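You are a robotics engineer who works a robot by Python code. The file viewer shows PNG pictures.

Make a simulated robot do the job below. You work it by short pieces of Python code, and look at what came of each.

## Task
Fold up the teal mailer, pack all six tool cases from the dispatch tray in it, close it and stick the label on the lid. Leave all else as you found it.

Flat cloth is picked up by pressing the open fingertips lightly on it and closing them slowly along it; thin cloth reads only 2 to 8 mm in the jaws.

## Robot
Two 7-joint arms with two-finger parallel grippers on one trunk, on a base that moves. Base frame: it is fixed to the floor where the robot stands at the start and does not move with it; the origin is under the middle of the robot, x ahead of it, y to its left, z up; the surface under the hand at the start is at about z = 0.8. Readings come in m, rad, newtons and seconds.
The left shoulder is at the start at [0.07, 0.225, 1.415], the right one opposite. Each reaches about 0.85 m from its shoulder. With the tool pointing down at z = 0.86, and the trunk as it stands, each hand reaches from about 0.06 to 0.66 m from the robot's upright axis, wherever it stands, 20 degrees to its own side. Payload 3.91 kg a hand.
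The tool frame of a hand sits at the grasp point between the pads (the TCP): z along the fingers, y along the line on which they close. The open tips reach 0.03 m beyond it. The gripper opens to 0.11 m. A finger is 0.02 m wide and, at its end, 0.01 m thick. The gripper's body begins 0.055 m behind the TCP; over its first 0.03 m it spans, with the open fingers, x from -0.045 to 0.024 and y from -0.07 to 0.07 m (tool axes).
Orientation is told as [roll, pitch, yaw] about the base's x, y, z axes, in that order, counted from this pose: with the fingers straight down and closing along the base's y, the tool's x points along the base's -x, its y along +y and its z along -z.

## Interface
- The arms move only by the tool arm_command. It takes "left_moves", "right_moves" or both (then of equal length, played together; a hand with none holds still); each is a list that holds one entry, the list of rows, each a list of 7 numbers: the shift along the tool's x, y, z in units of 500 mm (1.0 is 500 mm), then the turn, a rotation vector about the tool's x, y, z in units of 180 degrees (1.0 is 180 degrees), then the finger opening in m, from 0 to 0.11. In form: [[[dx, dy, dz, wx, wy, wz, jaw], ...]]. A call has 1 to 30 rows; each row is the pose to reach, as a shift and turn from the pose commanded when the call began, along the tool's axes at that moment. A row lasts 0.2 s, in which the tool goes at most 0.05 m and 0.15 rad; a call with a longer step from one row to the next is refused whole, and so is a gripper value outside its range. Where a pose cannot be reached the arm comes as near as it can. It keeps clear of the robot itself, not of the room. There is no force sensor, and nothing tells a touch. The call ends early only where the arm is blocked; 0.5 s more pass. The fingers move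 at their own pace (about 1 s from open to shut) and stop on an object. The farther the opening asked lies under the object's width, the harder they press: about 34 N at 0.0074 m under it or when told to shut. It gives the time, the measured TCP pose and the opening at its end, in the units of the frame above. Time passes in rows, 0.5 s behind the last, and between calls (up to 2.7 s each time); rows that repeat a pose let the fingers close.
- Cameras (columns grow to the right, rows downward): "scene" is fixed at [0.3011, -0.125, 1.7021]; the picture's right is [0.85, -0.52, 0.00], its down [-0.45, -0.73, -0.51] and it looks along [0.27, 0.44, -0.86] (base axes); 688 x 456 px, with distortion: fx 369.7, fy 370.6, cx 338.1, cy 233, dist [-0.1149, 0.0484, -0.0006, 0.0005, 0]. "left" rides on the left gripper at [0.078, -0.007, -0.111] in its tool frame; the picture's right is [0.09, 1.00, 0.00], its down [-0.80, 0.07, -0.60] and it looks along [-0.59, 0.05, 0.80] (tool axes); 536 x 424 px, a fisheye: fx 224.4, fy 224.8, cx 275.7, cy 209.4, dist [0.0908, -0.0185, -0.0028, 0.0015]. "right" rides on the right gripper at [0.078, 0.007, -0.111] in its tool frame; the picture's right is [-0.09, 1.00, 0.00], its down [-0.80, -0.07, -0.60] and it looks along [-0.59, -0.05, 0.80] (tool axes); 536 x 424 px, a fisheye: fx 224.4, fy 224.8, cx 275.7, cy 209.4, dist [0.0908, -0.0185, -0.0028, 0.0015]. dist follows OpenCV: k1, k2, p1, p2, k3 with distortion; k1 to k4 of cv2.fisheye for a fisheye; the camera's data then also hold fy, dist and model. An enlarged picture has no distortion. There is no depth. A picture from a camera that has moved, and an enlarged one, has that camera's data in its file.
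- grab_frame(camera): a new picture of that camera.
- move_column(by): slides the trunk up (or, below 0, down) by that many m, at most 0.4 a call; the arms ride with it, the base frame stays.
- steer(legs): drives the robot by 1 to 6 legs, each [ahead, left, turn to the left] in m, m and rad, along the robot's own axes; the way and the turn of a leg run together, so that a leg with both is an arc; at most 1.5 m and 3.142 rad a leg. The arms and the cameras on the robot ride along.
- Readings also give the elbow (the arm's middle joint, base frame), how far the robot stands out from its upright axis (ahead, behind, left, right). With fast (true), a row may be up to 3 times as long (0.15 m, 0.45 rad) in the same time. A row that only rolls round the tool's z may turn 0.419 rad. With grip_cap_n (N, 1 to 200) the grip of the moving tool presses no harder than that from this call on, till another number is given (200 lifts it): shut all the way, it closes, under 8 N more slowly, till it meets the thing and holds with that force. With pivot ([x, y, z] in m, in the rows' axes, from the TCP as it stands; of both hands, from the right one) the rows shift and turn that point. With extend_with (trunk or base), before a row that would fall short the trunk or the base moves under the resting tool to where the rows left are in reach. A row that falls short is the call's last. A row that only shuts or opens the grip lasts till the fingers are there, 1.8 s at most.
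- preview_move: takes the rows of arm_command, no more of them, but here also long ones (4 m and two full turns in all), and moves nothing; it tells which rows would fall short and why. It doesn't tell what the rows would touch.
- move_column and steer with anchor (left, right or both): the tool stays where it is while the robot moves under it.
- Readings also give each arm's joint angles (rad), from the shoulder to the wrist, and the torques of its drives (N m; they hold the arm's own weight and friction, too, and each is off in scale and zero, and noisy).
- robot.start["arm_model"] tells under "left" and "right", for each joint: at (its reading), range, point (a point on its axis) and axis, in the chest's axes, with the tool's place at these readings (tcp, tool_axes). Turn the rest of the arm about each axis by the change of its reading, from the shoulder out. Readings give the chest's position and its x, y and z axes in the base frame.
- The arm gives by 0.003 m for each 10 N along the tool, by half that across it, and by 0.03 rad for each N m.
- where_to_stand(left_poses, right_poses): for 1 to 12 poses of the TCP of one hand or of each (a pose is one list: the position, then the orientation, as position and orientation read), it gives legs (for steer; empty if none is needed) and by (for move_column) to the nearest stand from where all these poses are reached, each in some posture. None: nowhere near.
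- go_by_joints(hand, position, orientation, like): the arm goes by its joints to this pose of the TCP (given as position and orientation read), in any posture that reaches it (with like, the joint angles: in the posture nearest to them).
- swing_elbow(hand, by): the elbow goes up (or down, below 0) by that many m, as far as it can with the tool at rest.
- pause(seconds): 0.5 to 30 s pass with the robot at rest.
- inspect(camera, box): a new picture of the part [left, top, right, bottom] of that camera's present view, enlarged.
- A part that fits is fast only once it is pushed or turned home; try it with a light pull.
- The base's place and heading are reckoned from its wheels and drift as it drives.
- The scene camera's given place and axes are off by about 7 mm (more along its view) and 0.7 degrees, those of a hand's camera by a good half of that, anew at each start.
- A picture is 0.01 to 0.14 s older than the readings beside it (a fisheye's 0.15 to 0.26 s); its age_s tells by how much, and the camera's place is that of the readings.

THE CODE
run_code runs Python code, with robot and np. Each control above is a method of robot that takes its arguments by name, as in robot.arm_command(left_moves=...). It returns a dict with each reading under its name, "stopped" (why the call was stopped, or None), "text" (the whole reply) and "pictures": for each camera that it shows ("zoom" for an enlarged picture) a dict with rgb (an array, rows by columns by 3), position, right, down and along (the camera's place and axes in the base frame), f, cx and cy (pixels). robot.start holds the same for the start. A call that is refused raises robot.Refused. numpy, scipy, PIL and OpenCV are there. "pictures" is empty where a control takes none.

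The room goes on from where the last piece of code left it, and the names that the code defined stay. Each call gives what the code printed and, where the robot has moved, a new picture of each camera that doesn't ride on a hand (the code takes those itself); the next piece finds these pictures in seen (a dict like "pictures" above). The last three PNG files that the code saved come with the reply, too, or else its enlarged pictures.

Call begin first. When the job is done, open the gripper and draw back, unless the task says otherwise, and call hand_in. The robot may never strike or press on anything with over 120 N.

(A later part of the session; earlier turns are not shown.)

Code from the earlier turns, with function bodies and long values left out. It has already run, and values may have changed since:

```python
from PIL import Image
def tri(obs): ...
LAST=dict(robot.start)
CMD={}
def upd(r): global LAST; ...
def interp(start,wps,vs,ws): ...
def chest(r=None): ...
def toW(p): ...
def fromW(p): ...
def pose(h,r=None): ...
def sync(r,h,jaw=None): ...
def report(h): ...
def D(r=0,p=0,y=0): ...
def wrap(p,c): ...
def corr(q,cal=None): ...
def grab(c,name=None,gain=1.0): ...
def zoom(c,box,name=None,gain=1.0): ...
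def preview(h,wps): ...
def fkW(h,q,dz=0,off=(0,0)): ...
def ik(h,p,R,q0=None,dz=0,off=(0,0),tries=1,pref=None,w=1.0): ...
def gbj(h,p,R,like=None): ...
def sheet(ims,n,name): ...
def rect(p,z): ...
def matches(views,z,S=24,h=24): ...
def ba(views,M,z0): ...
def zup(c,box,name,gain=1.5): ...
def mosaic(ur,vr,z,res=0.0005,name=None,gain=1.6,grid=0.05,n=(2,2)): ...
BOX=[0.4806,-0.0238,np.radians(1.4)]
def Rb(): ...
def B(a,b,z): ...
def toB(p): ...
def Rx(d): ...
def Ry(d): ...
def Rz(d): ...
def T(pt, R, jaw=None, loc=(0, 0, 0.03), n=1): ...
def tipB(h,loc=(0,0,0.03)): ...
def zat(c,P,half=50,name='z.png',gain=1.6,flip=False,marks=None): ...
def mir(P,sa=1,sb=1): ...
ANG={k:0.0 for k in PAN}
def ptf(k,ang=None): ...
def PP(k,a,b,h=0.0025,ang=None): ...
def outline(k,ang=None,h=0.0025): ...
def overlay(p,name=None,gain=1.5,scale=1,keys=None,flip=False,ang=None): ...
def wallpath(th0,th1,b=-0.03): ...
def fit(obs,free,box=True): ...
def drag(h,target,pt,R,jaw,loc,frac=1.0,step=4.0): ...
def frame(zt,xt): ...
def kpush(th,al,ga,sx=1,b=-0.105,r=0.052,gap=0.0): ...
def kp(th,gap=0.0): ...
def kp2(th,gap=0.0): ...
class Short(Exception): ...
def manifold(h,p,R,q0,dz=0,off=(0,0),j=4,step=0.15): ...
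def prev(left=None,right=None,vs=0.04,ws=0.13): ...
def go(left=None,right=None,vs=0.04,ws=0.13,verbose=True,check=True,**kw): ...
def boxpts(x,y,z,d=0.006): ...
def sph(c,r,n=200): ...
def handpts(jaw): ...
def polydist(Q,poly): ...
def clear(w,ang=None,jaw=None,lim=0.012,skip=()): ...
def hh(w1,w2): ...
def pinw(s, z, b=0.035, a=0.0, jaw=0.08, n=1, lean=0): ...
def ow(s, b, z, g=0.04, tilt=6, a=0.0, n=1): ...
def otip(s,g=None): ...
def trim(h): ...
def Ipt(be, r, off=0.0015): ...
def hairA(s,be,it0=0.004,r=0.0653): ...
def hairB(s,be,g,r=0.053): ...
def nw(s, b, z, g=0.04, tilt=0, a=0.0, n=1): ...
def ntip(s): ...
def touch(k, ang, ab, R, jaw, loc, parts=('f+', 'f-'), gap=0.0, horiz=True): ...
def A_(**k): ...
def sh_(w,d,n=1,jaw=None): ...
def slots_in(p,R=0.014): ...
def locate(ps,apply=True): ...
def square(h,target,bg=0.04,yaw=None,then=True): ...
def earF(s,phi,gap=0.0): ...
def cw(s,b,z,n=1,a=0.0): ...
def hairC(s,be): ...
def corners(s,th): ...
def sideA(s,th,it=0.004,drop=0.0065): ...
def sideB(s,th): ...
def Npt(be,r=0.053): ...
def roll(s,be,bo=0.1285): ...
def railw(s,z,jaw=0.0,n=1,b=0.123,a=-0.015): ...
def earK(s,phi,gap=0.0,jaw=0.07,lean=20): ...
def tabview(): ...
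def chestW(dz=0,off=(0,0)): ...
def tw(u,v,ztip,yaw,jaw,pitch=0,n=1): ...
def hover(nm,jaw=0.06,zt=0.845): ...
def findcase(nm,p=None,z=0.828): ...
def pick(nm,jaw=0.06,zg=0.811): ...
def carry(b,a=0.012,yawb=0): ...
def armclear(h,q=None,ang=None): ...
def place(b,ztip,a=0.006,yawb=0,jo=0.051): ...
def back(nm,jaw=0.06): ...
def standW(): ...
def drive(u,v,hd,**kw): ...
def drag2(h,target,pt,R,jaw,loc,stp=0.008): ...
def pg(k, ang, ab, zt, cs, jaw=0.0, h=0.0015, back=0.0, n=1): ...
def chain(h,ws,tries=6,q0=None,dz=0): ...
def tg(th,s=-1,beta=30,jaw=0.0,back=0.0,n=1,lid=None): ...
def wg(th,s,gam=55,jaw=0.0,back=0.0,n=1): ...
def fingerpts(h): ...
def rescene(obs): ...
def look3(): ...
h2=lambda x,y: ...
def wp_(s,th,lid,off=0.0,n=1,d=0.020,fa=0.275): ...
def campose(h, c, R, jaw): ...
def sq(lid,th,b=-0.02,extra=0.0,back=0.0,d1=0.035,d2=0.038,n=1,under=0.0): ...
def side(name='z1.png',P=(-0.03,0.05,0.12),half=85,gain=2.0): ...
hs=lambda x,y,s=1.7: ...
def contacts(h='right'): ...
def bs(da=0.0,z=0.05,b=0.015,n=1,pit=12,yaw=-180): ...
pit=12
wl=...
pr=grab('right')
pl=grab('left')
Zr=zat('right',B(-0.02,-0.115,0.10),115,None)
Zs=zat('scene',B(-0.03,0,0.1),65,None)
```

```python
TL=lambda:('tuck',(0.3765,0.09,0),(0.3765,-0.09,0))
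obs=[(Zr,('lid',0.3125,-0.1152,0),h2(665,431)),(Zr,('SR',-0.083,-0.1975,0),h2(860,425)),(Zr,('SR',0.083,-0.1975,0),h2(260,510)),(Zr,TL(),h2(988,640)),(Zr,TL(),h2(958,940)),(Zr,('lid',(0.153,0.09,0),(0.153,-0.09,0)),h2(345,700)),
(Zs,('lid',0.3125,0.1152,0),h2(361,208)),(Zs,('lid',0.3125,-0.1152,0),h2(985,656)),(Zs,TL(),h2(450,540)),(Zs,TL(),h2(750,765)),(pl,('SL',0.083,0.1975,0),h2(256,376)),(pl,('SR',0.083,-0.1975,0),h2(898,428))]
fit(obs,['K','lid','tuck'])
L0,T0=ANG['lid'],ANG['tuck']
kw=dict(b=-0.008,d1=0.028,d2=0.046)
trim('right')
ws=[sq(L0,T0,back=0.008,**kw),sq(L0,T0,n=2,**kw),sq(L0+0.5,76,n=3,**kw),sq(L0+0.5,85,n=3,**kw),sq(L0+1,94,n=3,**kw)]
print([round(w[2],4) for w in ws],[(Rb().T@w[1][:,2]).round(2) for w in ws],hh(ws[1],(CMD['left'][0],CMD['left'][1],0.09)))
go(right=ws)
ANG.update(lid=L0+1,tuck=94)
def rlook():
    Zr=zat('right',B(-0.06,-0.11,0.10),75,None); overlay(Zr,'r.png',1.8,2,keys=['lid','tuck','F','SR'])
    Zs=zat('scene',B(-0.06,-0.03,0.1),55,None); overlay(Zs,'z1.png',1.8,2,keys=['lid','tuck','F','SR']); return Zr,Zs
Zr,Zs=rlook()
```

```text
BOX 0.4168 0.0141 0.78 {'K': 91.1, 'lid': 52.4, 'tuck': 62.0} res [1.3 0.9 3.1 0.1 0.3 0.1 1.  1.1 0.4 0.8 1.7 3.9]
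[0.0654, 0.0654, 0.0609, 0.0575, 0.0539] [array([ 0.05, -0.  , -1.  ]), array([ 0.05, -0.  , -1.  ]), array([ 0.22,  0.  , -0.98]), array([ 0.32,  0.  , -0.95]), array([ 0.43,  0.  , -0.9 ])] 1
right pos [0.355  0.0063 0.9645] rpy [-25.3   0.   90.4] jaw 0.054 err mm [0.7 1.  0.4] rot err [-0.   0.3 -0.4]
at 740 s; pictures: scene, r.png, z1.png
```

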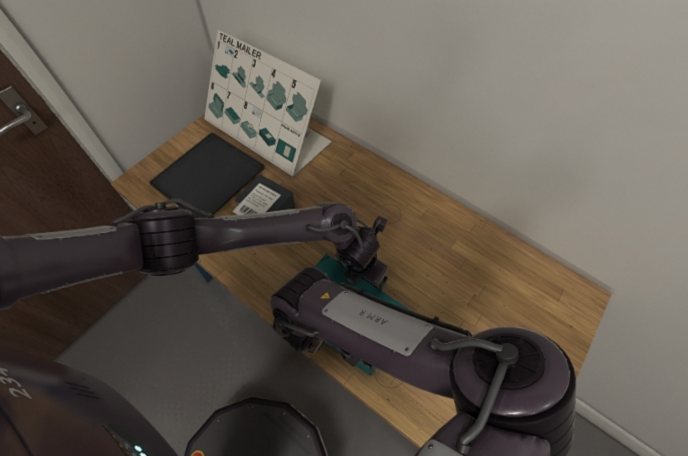

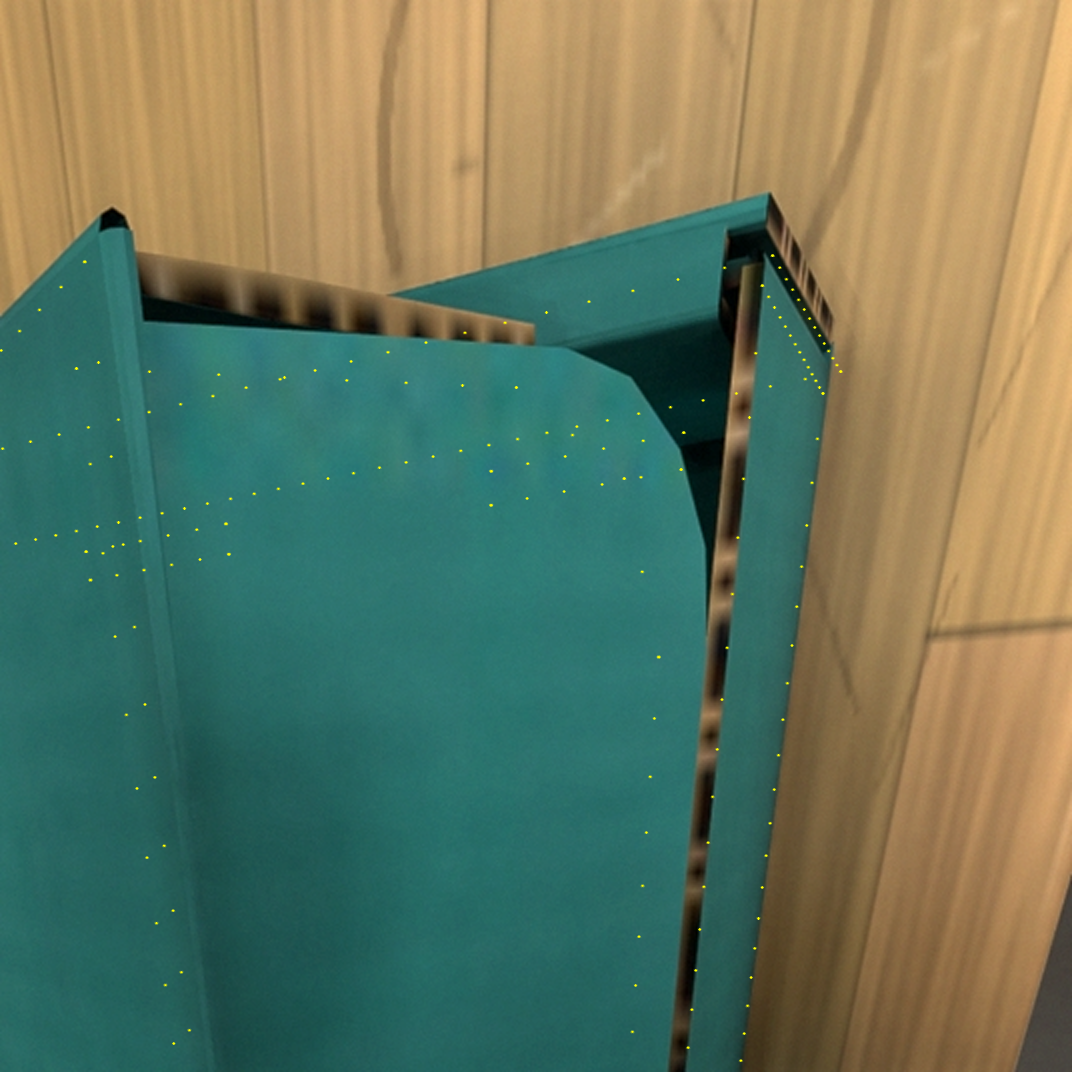

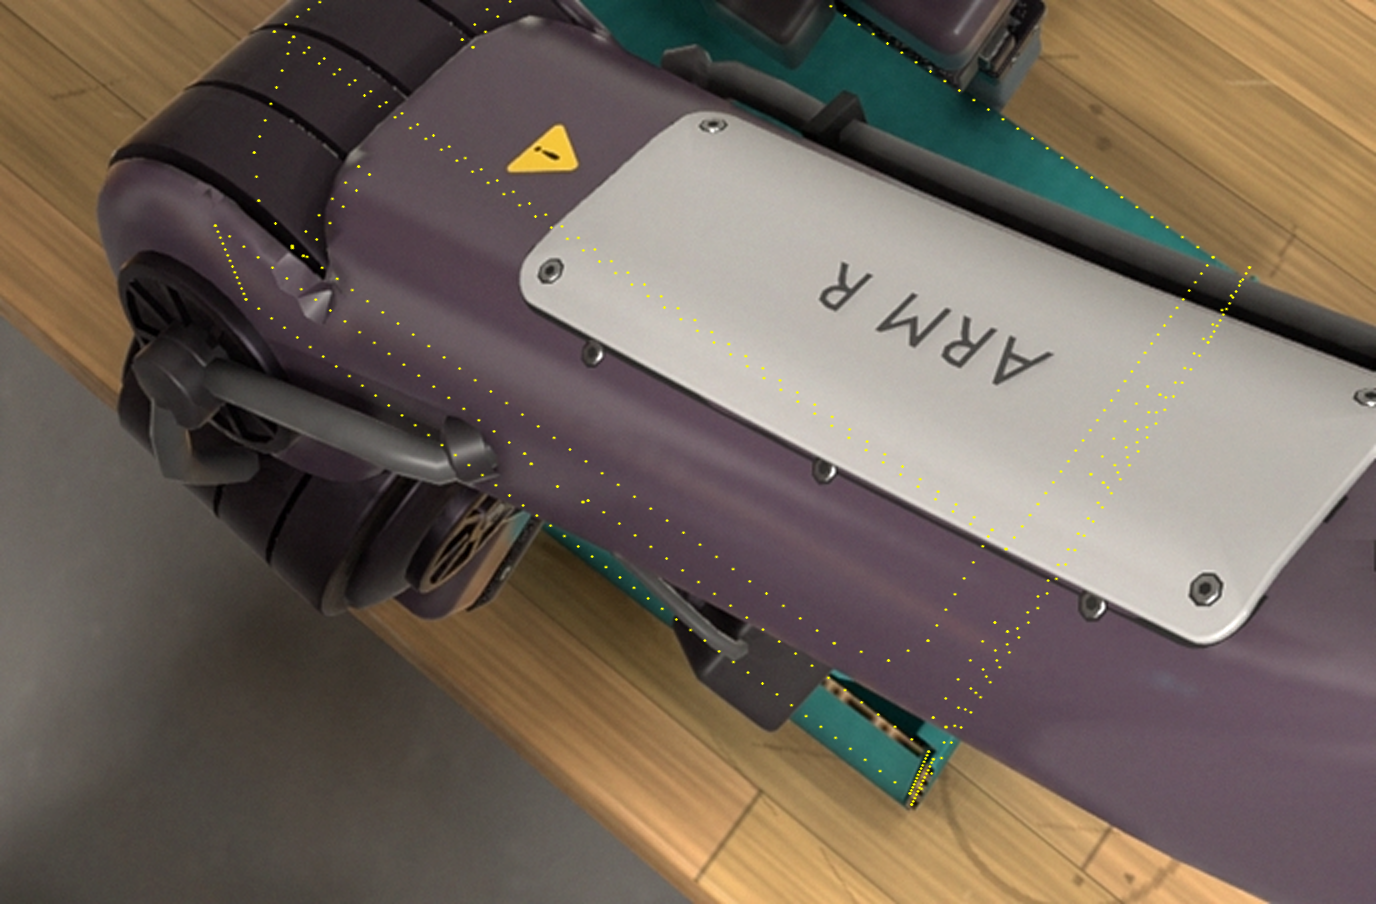

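```python
pr=grab('right'); overlay(pr,'l.png',1.5,2,keys=['lid','tuck','F','SR'])
FL=lambda h=0.0:('F',(-0.1525,0.09,h),(-0.1525,-0.09,h))
obs=[(Zr,('lid',0.3125,-0.1167,0),h2(112,208)),(Zr,('SR',-0.083,-0.199,0),h2(769,194)),(Zr,TL(),h2(705,560)),(Zr,TL(),h2(671,1050)),(Zr,FL(),h2(748,400)),(Zr,FL(),h2(688,1050)),(Zr,('base',(-0.0835,0.09,0.001),(-0.0835,-0.09,0.001)),h2(750,1050)),(Zr,('base',(-0.0835,0.09,0.001),(-0.0835,-0.09,0.001)),h2(822,420)),(Zr,('tuck',0.356,-0.11,0),h2(565,347))]
ANG['K']=91.5
fit(obs,['lid','tuck','F']); contacts(); print('tip',PP('tuck',0.3765,0,0).round(4),'F',PP('F',-0.1525,0.05,0.003).round(4))
```

```text
BOX 0.4176 0.0126 1.19 {'lid': 55.2, 'tuck': 93.0, 'F': 89.9} res [0.4 1.  0.2 0.4 0.1 0.1 0.2 0.7 0.7]
1 tuck [ 0.0401 -0.0049  0.0002]
-1 lid [-0.0292 -0.0055 -0.0048]
tip [-0.0865  0.      0.1053] F [-0.0803  0.05    0.0718]
at 740 s; pictures: l.png
```

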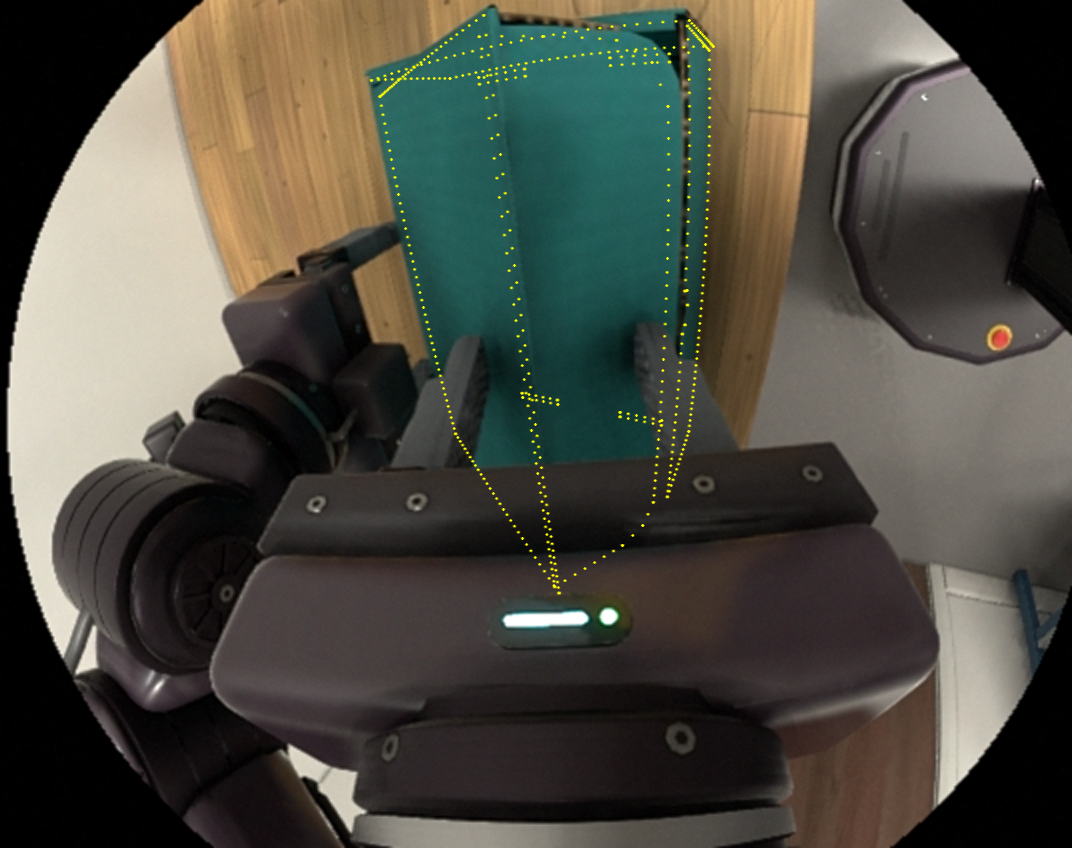

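```python
kw=dict(b=-0.005,d1=0.029,d2=0.040,under=0.001)
ws=[sq(55.5,101,n=3,**kw),sq(57.5,110,n=4,**kw)]
print([round(w[2],4) for w in ws],[hh(w,(CMD['left'][0],CMD['left'][1],0.09)) for w in ws])
go(right=ws); ANG.update(lid=57.5,tuck=109)
Zr=zat('right',B(-0.06,-0.11,0.10),75,None); overlay(Zr,'r.png',1.8,2,keys=['lid','tuck','F','SR'])
pr=grab('right'); overlay(pr,'l.png',1.5,2,keys=['lid','tuck','F','SR'])
```

```text
[0.0456, 0.0416] [31, 45]
right pos [0.352  0.0085 0.9515] rpy [-35.9  -0.   91. ] jaw 0.0451 err mm [-0.3  2.2  0.2] rot err [-0.   0.3 -0.1]
at 742 s; pictures: scene, r.png, l.png
```

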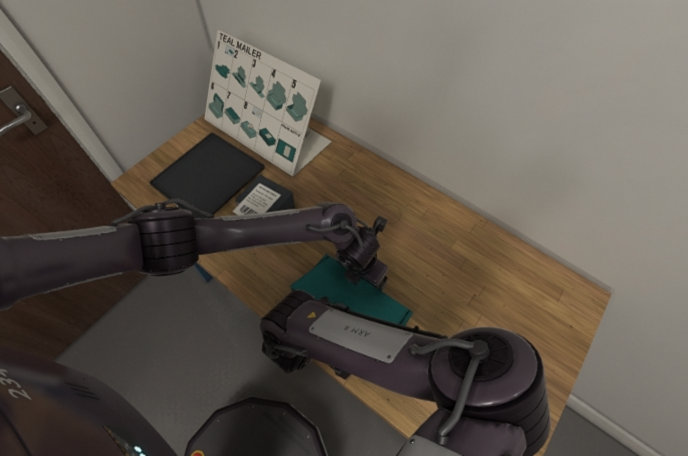

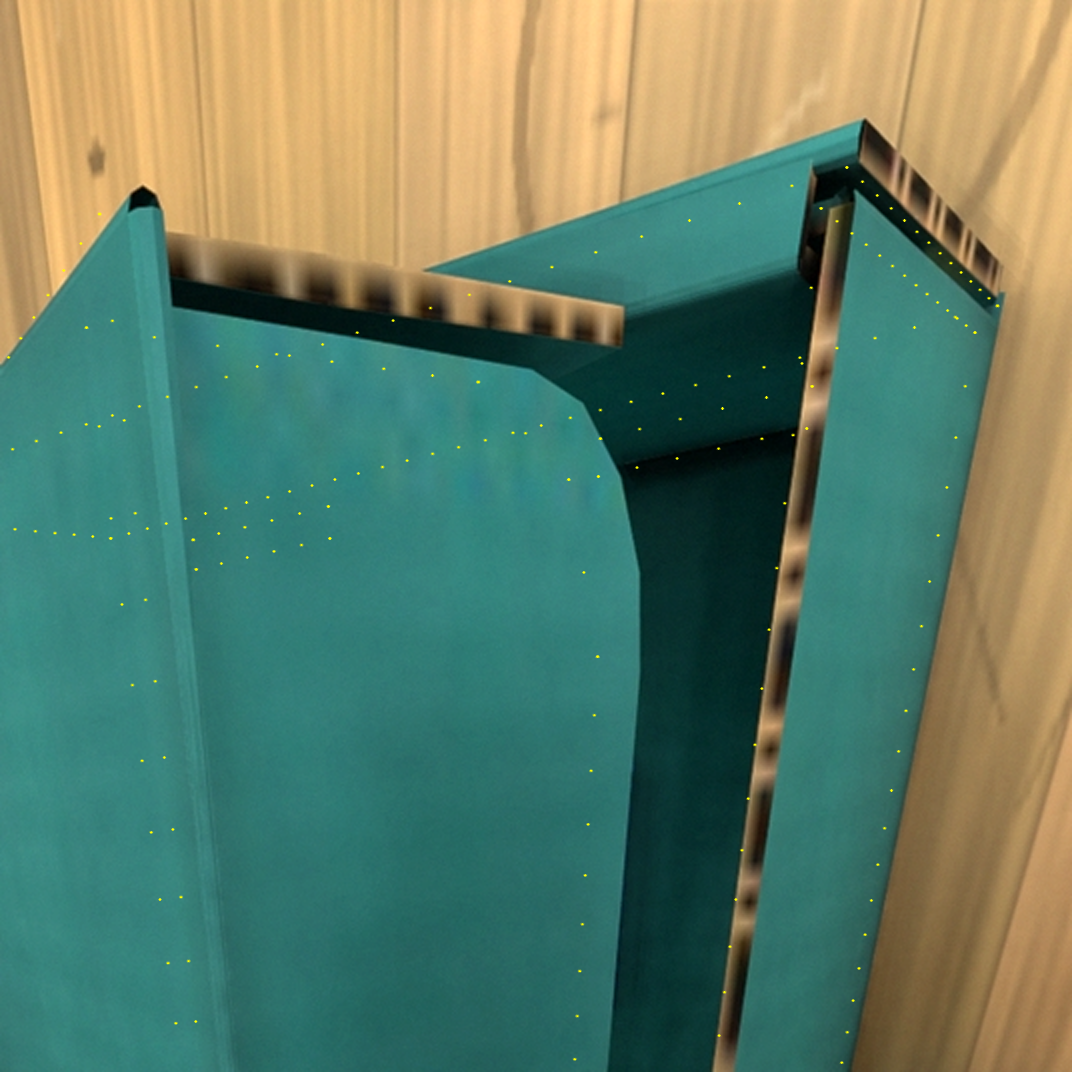

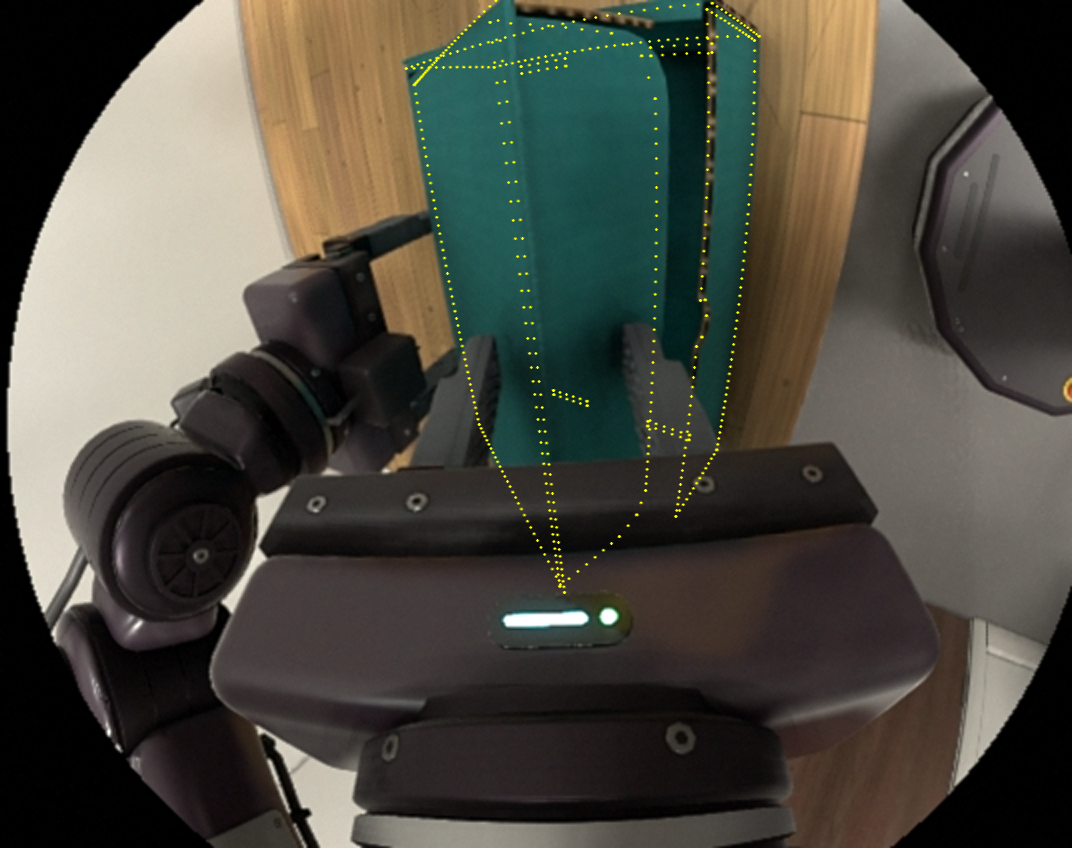

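```python
obs=[(Zr,('lid',0.3125,-0.1167,0),h2(143,186)),(Zr,('SR',-0.083,-0.199,0),h2(864,119)),(Zr,TL(),h2(640,600)),(Zr,TL(),h2(609,1050)),(Zr,FL(),h2(826,400)),(Zr,FL(),h2(737,1050)),(Zr,('base',(-0.0835,0.09,0.001),(-0.0835,-0.09,0.001)),h2(858,1050)),(Zr,('base',(-0.0835,0.09,0.001),(-0.0835,-0.09,0.001)),h2(980,420)),(Zr,('tuck',0.356,-0.11,0),h2(532,369)),(pr,('SR',0.083,-0.199,0),h2(403,61))]
fit(obs,['lid','tuck','F','K']); contacts(); print('tip',PP('tuck',0.3765,0,0).round(4),'F',PP('F',-0.1525,0.05,0.003).round(4))
for l in (60,63,66,69): print(l,PP('tuck',0.3765,0,0,A_(lid=l)).round(4))
```

```text
BOX 0.4179 0.0118 0.73 {'lid': 61.3, 'tuck': 108.6, 'F': 89.8, 'K': 90.1} res [0.3 0.9 0.1 0.4 0.1 0.1 0.2 0.5 0.7 0.2]
1 tuck [ 0.0355 -0.0024 -0.001 ]
-1 lid [-0.0286 -0.0022 -0.005 ]
tip [-0.0705  0.      0.0858] F [-0.0805  0.05    0.0718]
60 [-0.0702  0.      0.0893]
63 [-0.0709  0.      0.0813]
66 [-0.0711  0.      0.0733]
69 [-0.071   0.      0.0653]
at 742 s; pictures: none, as the robot has not moved
```

```python
kw=dict(b=-0.003,d1=0.029,d2=0.036,under=0.0)
ws=[sq(63,107,n=2,**kw),sq(66,107,n=2,**kw),sq(69,107,n=2,**kw),sq(72,107,n=2,**kw)]
print([round(w[2],4) for w in ws],clear(ws[-1],A_(lid=72,tuck=107)),prev(right=ws))
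go(right=ws); ANG.update(lid=72,tuck=107)
Zr=zat('right',B(-0.06,-0.09,0.08),85,None); overlay(Zr,'r.png',1.8,2,keys=['lid','tuck','F','SR'])
pr=grab('right'); overlay(pr,'l.png',1.5,2,keys=['lid','tuck','F','SR'])
```

```text
[0.0411, 0.0411, 0.0411, 0.0411] f+/F:6 f+/tuck:0 f-/lid:0 (True, 'every row is in reach', 8)
right pos [0.3416 0.0097 0.9203] rpy [-43.4  -0.2  90.6] jaw 0.0416 err mm [ 0.4  1.9 -0.2] rot err [ 0.2  0.1 -0.1]
at 744 s; pictures: scene, r.png, l.png
```

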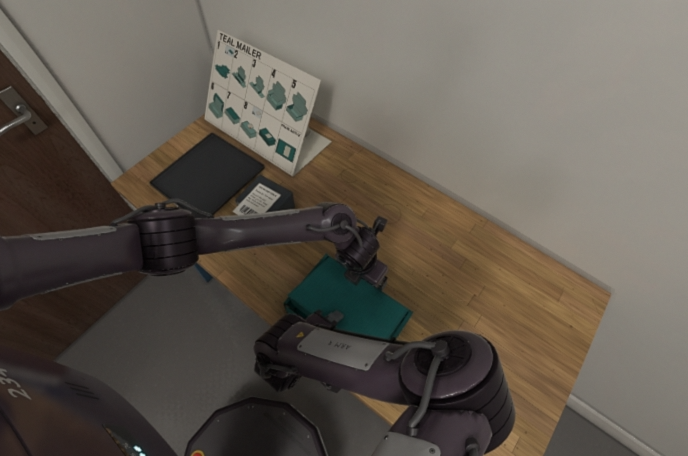

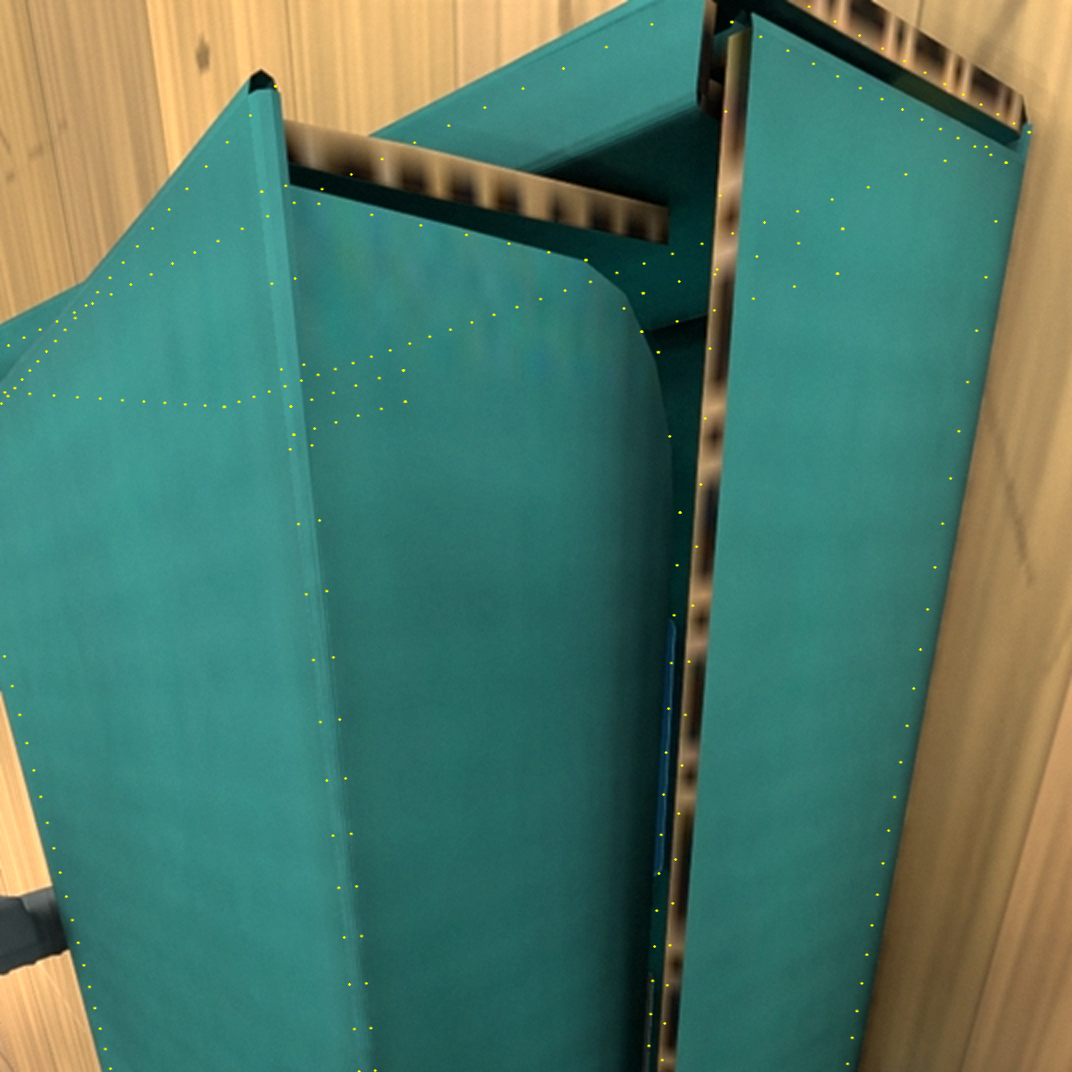

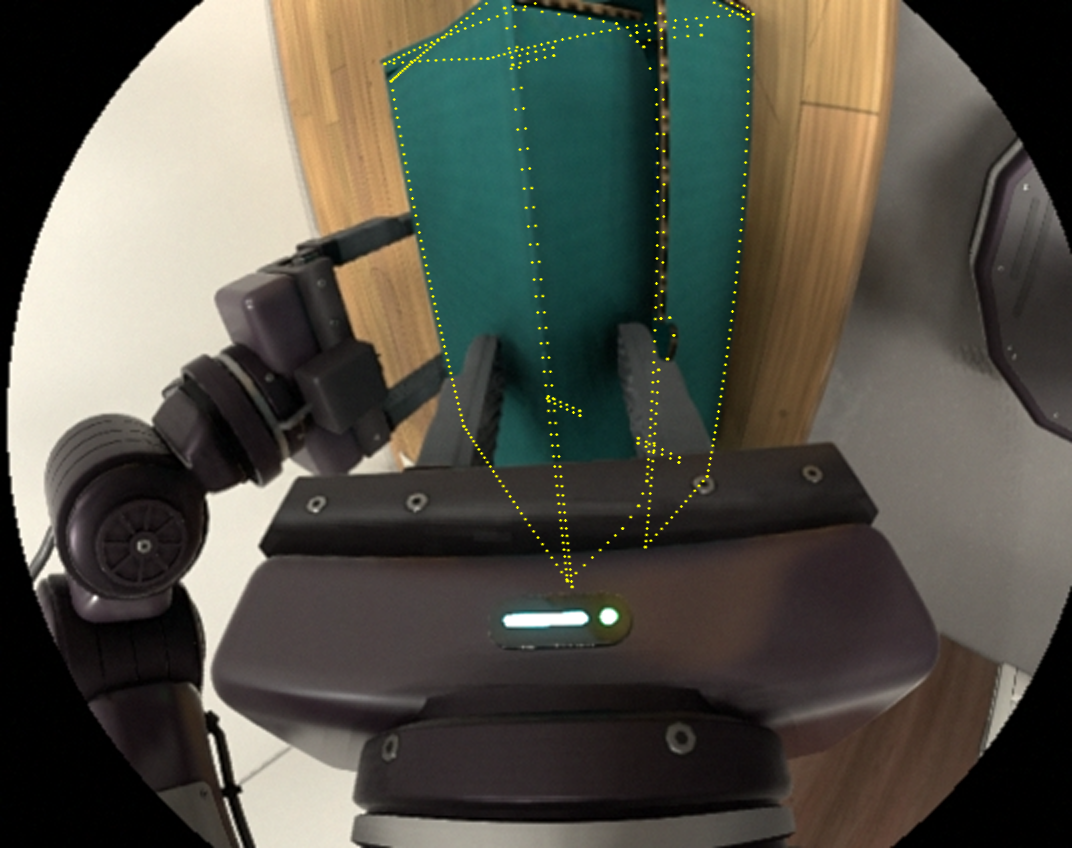

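```python
def prs(lid,pit,jaw,b=-0.003,d1=0.029,dz=0.0,n=1):
    P=PP('lid',0.3125-d1,b,0,A_(lid=lid))+np.array([0,0,dz]); R=frame((np.sin(np.radians(pit)),0,-np.cos(np.radians(pit))),(0,-1,0))
    sy=np.sign(R[0,1]); return T(P,R,jaw,(0,sy*jaw/2,0.0295),n)
ws=[prs(72,35,0.0411,n=2),prs(72,22,0.0411,n=2),prs(73,22,0.052,n=2),prs(74,22,0.064,n=3)]+[prs(l,22,0.064) for l in (77,80,83,86,88,89.5)]
LW=(CMD['left'][0],CMD['left'][1],0.09)
print([clear(w,A_(lid=l,tuck=t),skip=(('f','lid'),)) for w,l,t in zip([ws[0],ws[1],ws[3],ws[-1]],(72,72,74,90),(100,100,99,90))],[hh(w,LW) for w in ws[::3]])
go(right=ws); ANG.update(lid=89.5,tuck=90,WL=89,WR=89)
Zr=zat('right',B(-0.04,-0.08,0.07),100,None); overlay(Zr,'r.png',1.8,2,keys=['lid','F','SR'])
pl=grab('left'); overlay(pl,'l.png',1.5,2,keys=['lid','K','SL','SR'])
```

```text
['f+/tuck:0', 'f+/tuck:5', '', ''] [63, 56, 68, 70]
right pos [0.33   0.0105 0.8918] rpy [-22.2  -0.3  90.2] jaw 0.0641 err mm [1.3 2.9 2. ] rot err [ 0.3 -0.2 -0.5]
at 748 s; pictures: scene, r.png, l.png
```

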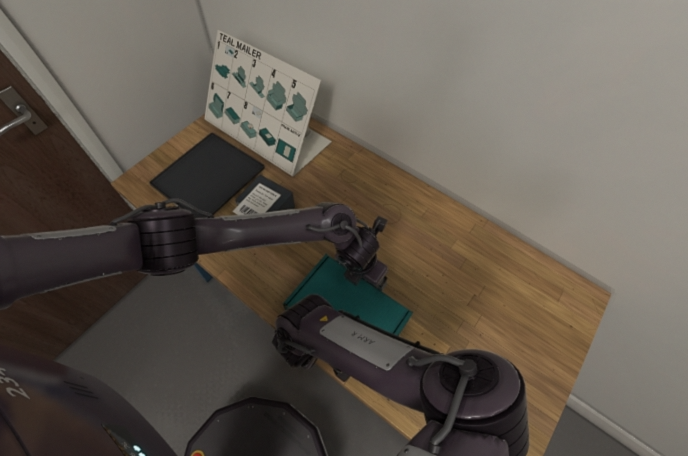

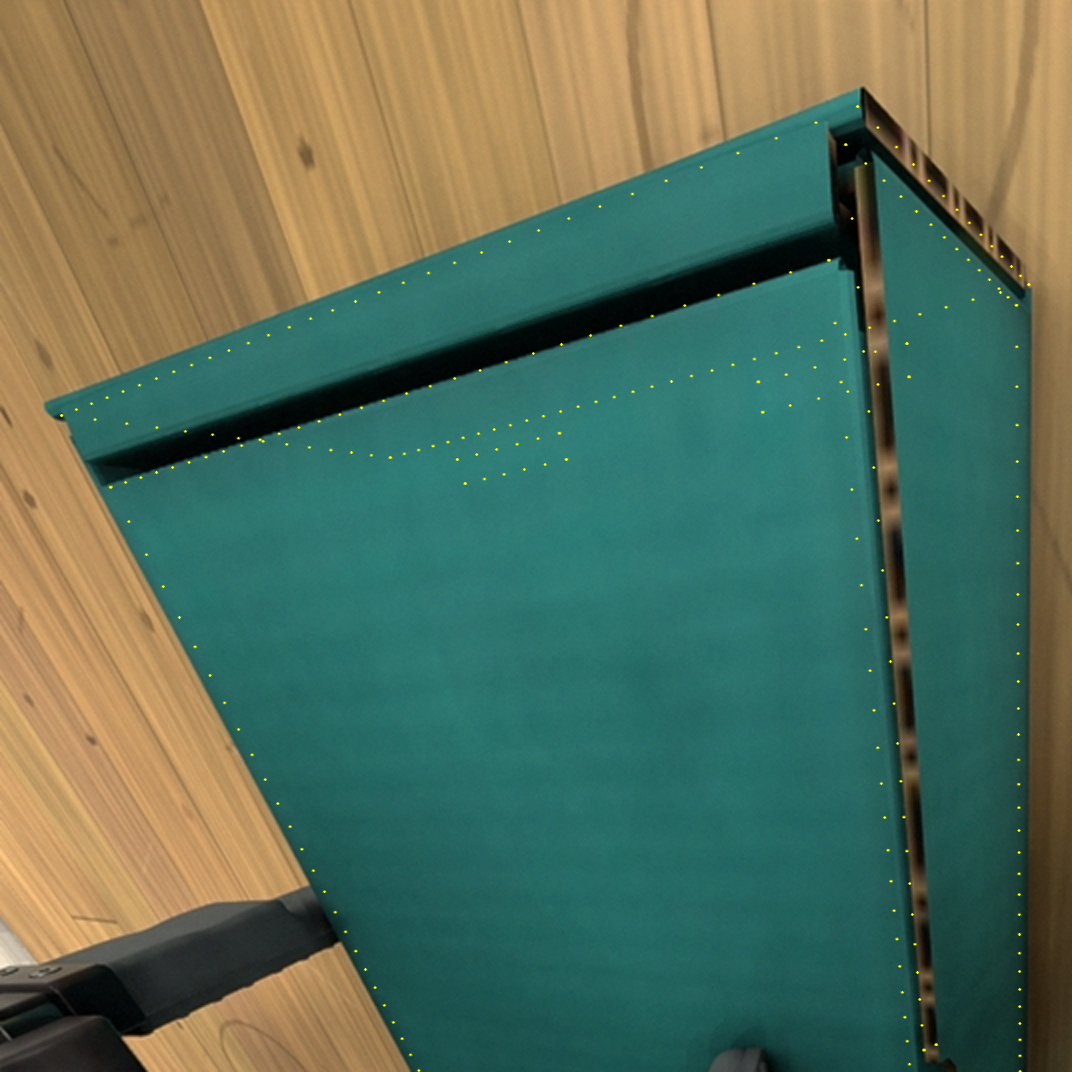

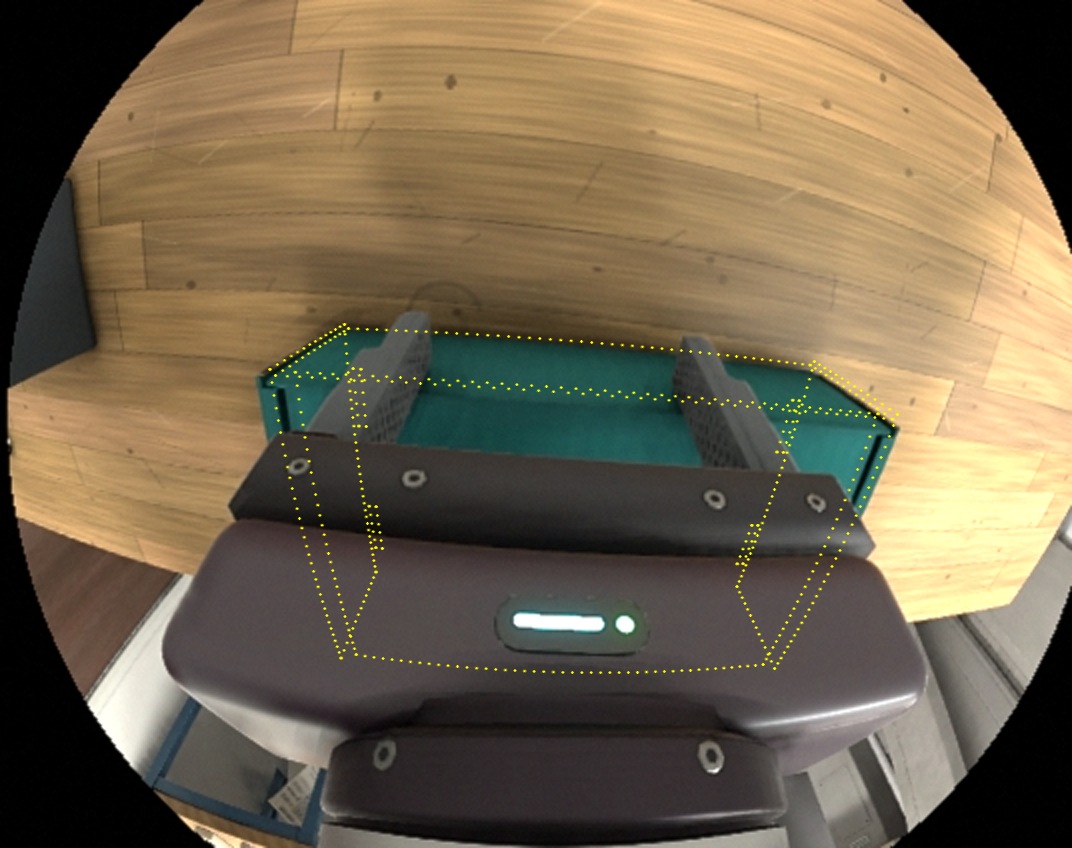

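```python
go(right=[prs(89.5,22,0.064,dz=-0.0015,n=2),prs(89.5,22,0.064,dz=-0.0035,n=2)])
print(tipB('right',(0,-0.032,0.03)).round(4))
el=np.radians(20); Rc=frame((0,-np.cos(el),-np.sin(el)),(0,0,-1))
wl=[bs(0.012),bs(0.02,0.10),T((0.11,0.12,0.13),Ry(-12)@D(0,0,-150),0.09),T((0.05,0.17,0.16),Rx(-35)@D(0,0,-110),0.09),campose('left',(-0.075,0.32,0.14),Rc,0.10),campose('left',(-0.085,0.32,0.092),Rc,0.10)]
path=interp(CMD['left'],wl,0.03,0.13); rw=(CMD['right'][0],CMD['right'][1],0.064)
print([clear(w,None,0.1,lim=0.01) for w in path[2:]],min(hh(w,rw) for w in path))
P=np.vstack([w[0]+np.vstack(list(handpts(0.1).values()))@w[1].T for w in path]); m=(P[:,0]>0.42)&(P[:,1]>0.29); print('lowest near dispenser',P[m,2].min() if m.any() else None)
print(prev(left=wl))
```

```text
right pos [0.3309 0.0098 0.8872] rpy [-22.3  -0.2  90.2] jaw 0.0641 err mm [2.3 2.2 0.9] rot err [ 0.2 -0.3 -0.5]
[-0.0461 -0.0012  0.0716]
['', '', '', '', '', '', '', '', '', '', '', '', '', '', '', '', '', '', '', '', '', ''] 85
lowest near dispenser 0.942998136501069
(True, 'every row is in reach', 24)
at 749 s; pictures: scene
```

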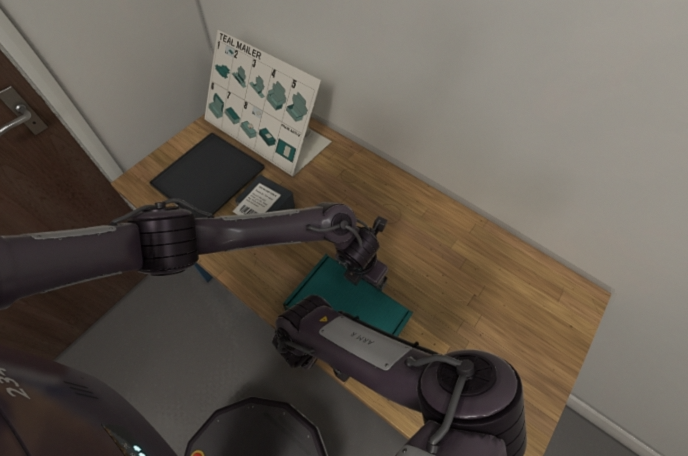

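```python
go(left=wl,vs=0.03)
Zl=zat('left',B(-0.055,0.10,0.074),50,'z1.png',2.0)
Zr=zat('right',B(-0.06,-0.09,0.07),70,'r.png',2.0)
```

```text
left pos [0.335  0.203  0.9293] rpy [  1.  -70.3 -90.4] jaw 0.0999 err mm [-2.5  3.2  2. ] rot err [-0.3 -0.4 -0.2]
at 755 s; pictures: scene, z1.png, r.png
```

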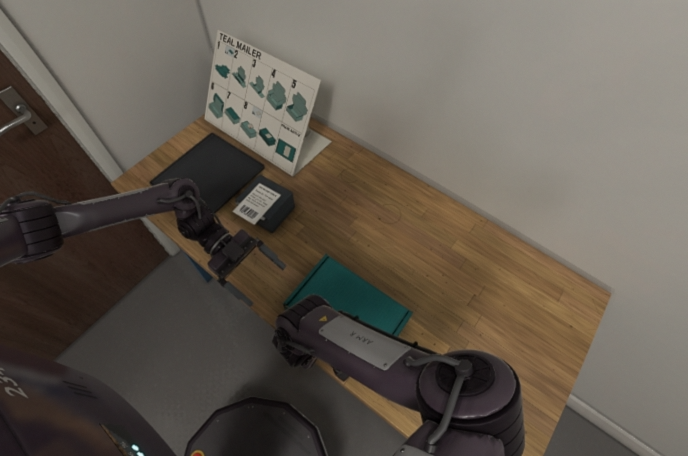

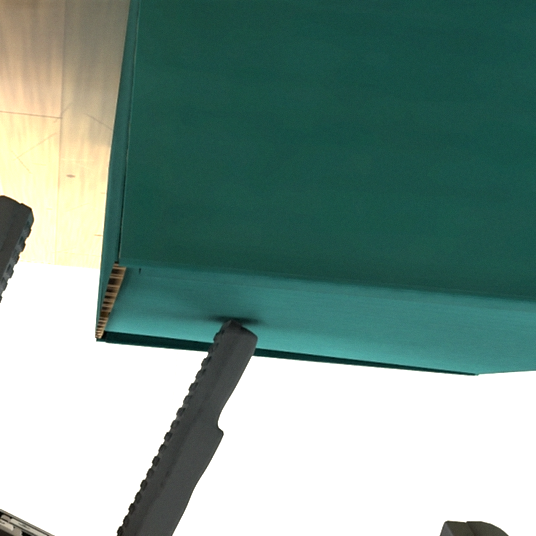

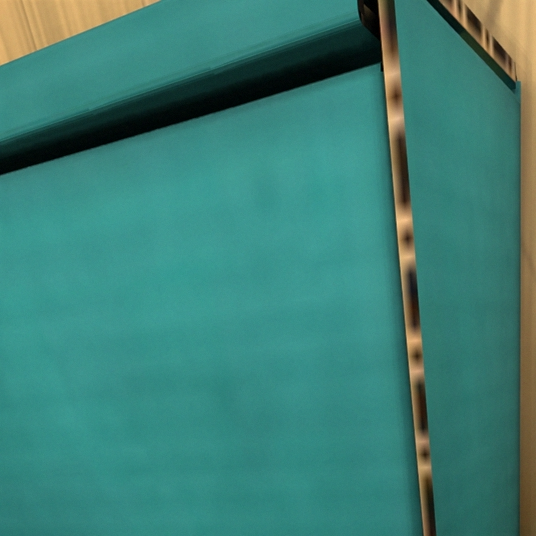

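```python
upd(robot.pause(seconds=15))
a=zat('left',B(-0.055,0.10,0.074),50,None,2.0)['im']
go(right=[prs(89.5,22,0.064,dz=0.003,n=2),prs(89.5,22,0.064,dz=0.04,n=3)])
b=zat('left',B(-0.055,0.10,0.074),50,None,2.0)['im']
upd(robot.pause(seconds=10))
c=zat('left',B(-0.055,0.10,0.074),50,None,2.0)['im']
Image.fromarray(np.hstack([a,b,c])[::-1,::-1]).save('z1.png')
pr=grab('right','r.png',1.6)
```

```text
right pos [0.3293 0.009  0.929 ] rpy [-22.2  -0.2  90.2] jaw 0.0641 err mm [ 0.7  1.4 -0.8] rot err [ 0.2 -0.2 -0.5]
at 782 s; pictures: scene, z1.png, r.png
```

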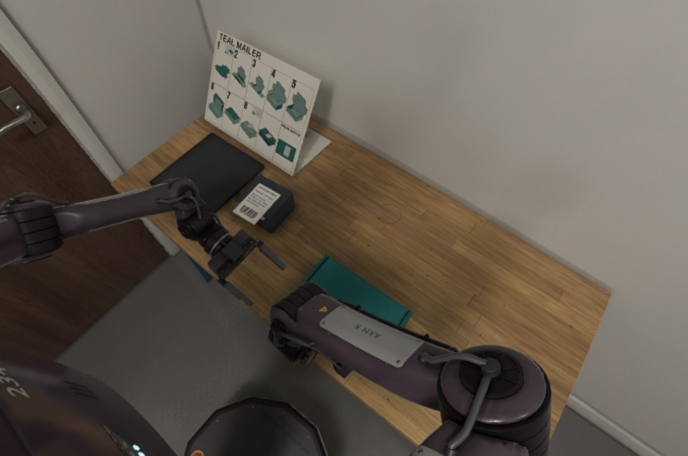

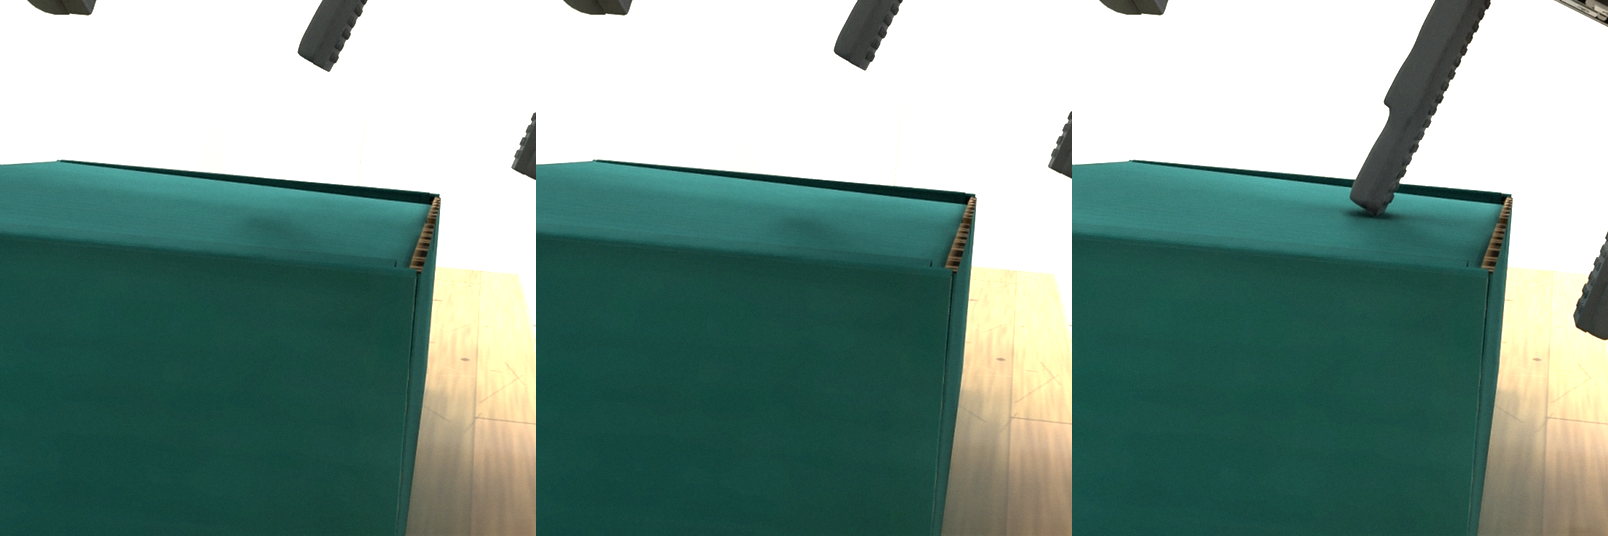

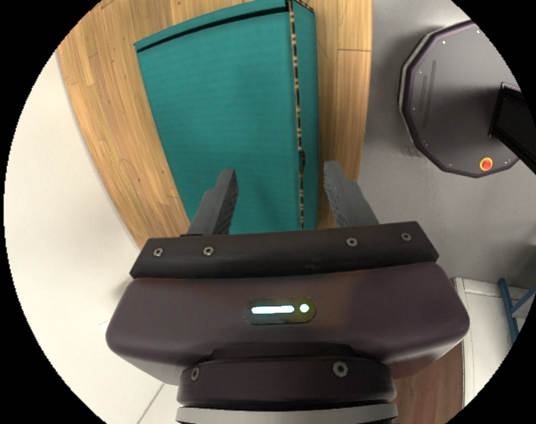

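```python
go(right=[sh_(CMD['right'],(0,-0.06,0.04)),T((-0.06,-0.24,0.15),Ry(-25)@D(0,0,80),0.05)],vs=0.035)
def cw_(h,c,R,jaw): return (np.array(c,float)-R@np.array([0.078,-0.007 if h=='left' else 0.007,-0.111]),R,jaw,1)
wl=[sh_(CMD['left'],(-0.02,0.02,0.05)),tw(0.35,0.30,0.95,-60,0.06,-30),tw(0.39,0.39,0.93,0,0.06,-45)]
print(prev(left=wl))
P=np.vstack([w[0]+np.vstack(list(handpts(0.1).values()))@w[1].T for w in interp(CMD['left'],wl,0.03,0.13)]); m=(P[:,0]>0.40)&(P[:,1]>0.29); print('lowest near dispenser',P[m,2].min() if m.any() else None)
go(left=wl,vs=0.035); print(LAST['left_joint angles'])
pl=grab('left','l.png',1.3)
Z1=zat('left',np.array([0.47,0.39,0.86]),90,'z1.png',1.3)
Zs=zat('scene',np.array([0.5,0.39,0.87]),38,'z2.png',1.4)
```

```text
right pos [ 0.348  -0.2274  0.9772] rpy [-24.7  -4.3  81.2] jaw 0.0499 err mm [-0.4  1.7  0. ] rot err [ 0.1 -0.  -0.5]
(True, 'every row is in reach', 21)
lowest near dispenser 0.9545292573870071
left pos [0.3652 0.3931 0.9514] rpy [ -0.5 -45.    0.2] jaw 0.0601 err mm [-3.6  3.1  0.2] rot err [-0.3  0.  -0.1]
[-0.553, 0.784, 0.012, 1.857, -0.187, -0.449, 0.862]
at 789 s; pictures: scene, l.png, z1.png, z2.png
```

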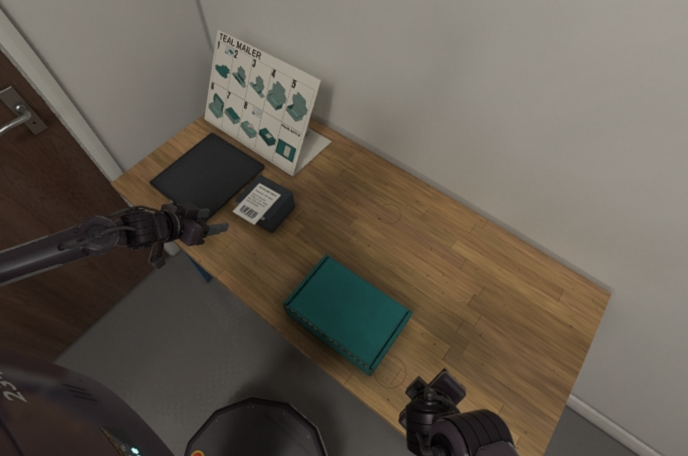

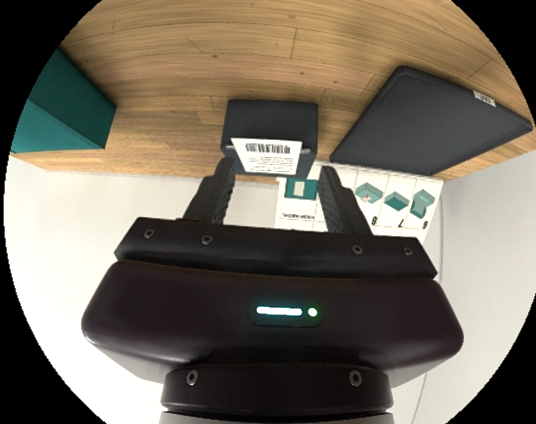

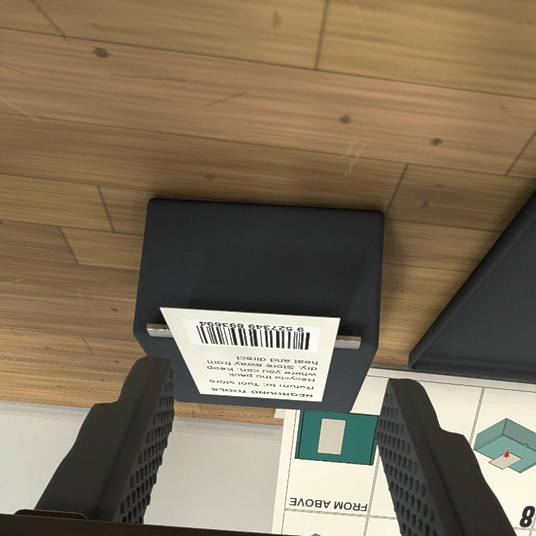

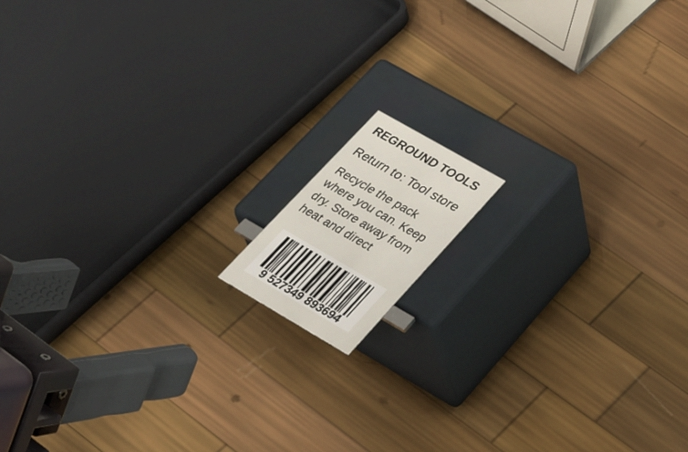

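```python
pts={'nearR':((159,306),(349,354)),'nearL':((340,318),(218,277)),'farR':((198,393),(505,180)),'farL':((317,402),(378,110)),'barR':((147,326),(413,320)),'barL':((361,338),(235,228))}
for k,(a,b) in pts.items(): print(k,tri([(Z1,a),(Zs,b)]))
go(left=[tw(0.40,0.33,0.93,35,0.06,0) if False else (np.array([0.40,0.33,0.97]),Rz(25)@Ry(-25)@D(0,0,0),0.06)],vs=0.035)
Z2=zat('left',np.array([0.49,0.39,0.87]),75,'z1.png',1.3)
```

```text
nearR (array([0.4515, 0.342 , 0.874 ]), [0.0002172951192517479, 0.00021729511925152532])
nearL (array([0.4463, 0.4189, 0.8734]), [0.0008929194256017433, 0.000892919425602043])
farR (array([0.5647, 0.35  , 0.8749]), [0.0010065635097921987, 0.0010065635097921773])
farL (array([0.5591, 0.4251, 0.8755]), [0.0011159720626116923, 0.0011159720626116203])
barR (array([0.4823, 0.3323, 0.8708]), [0.0007583318531278378, 0.0007583318531278602])
barL (array([0.4712, 0.4337, 0.8704]), [0.0005603608457634526, 0.0005603608457634849])
left pos [0.3963 0.3333 0.9716] rpy [ -0.3 -25.4  25.3] jaw 0.0601 err mm [-3.7  3.3  1.6] rot err [-0.1 -0.5  0.1]
at 791 s; pictures: scene, z1.png
```

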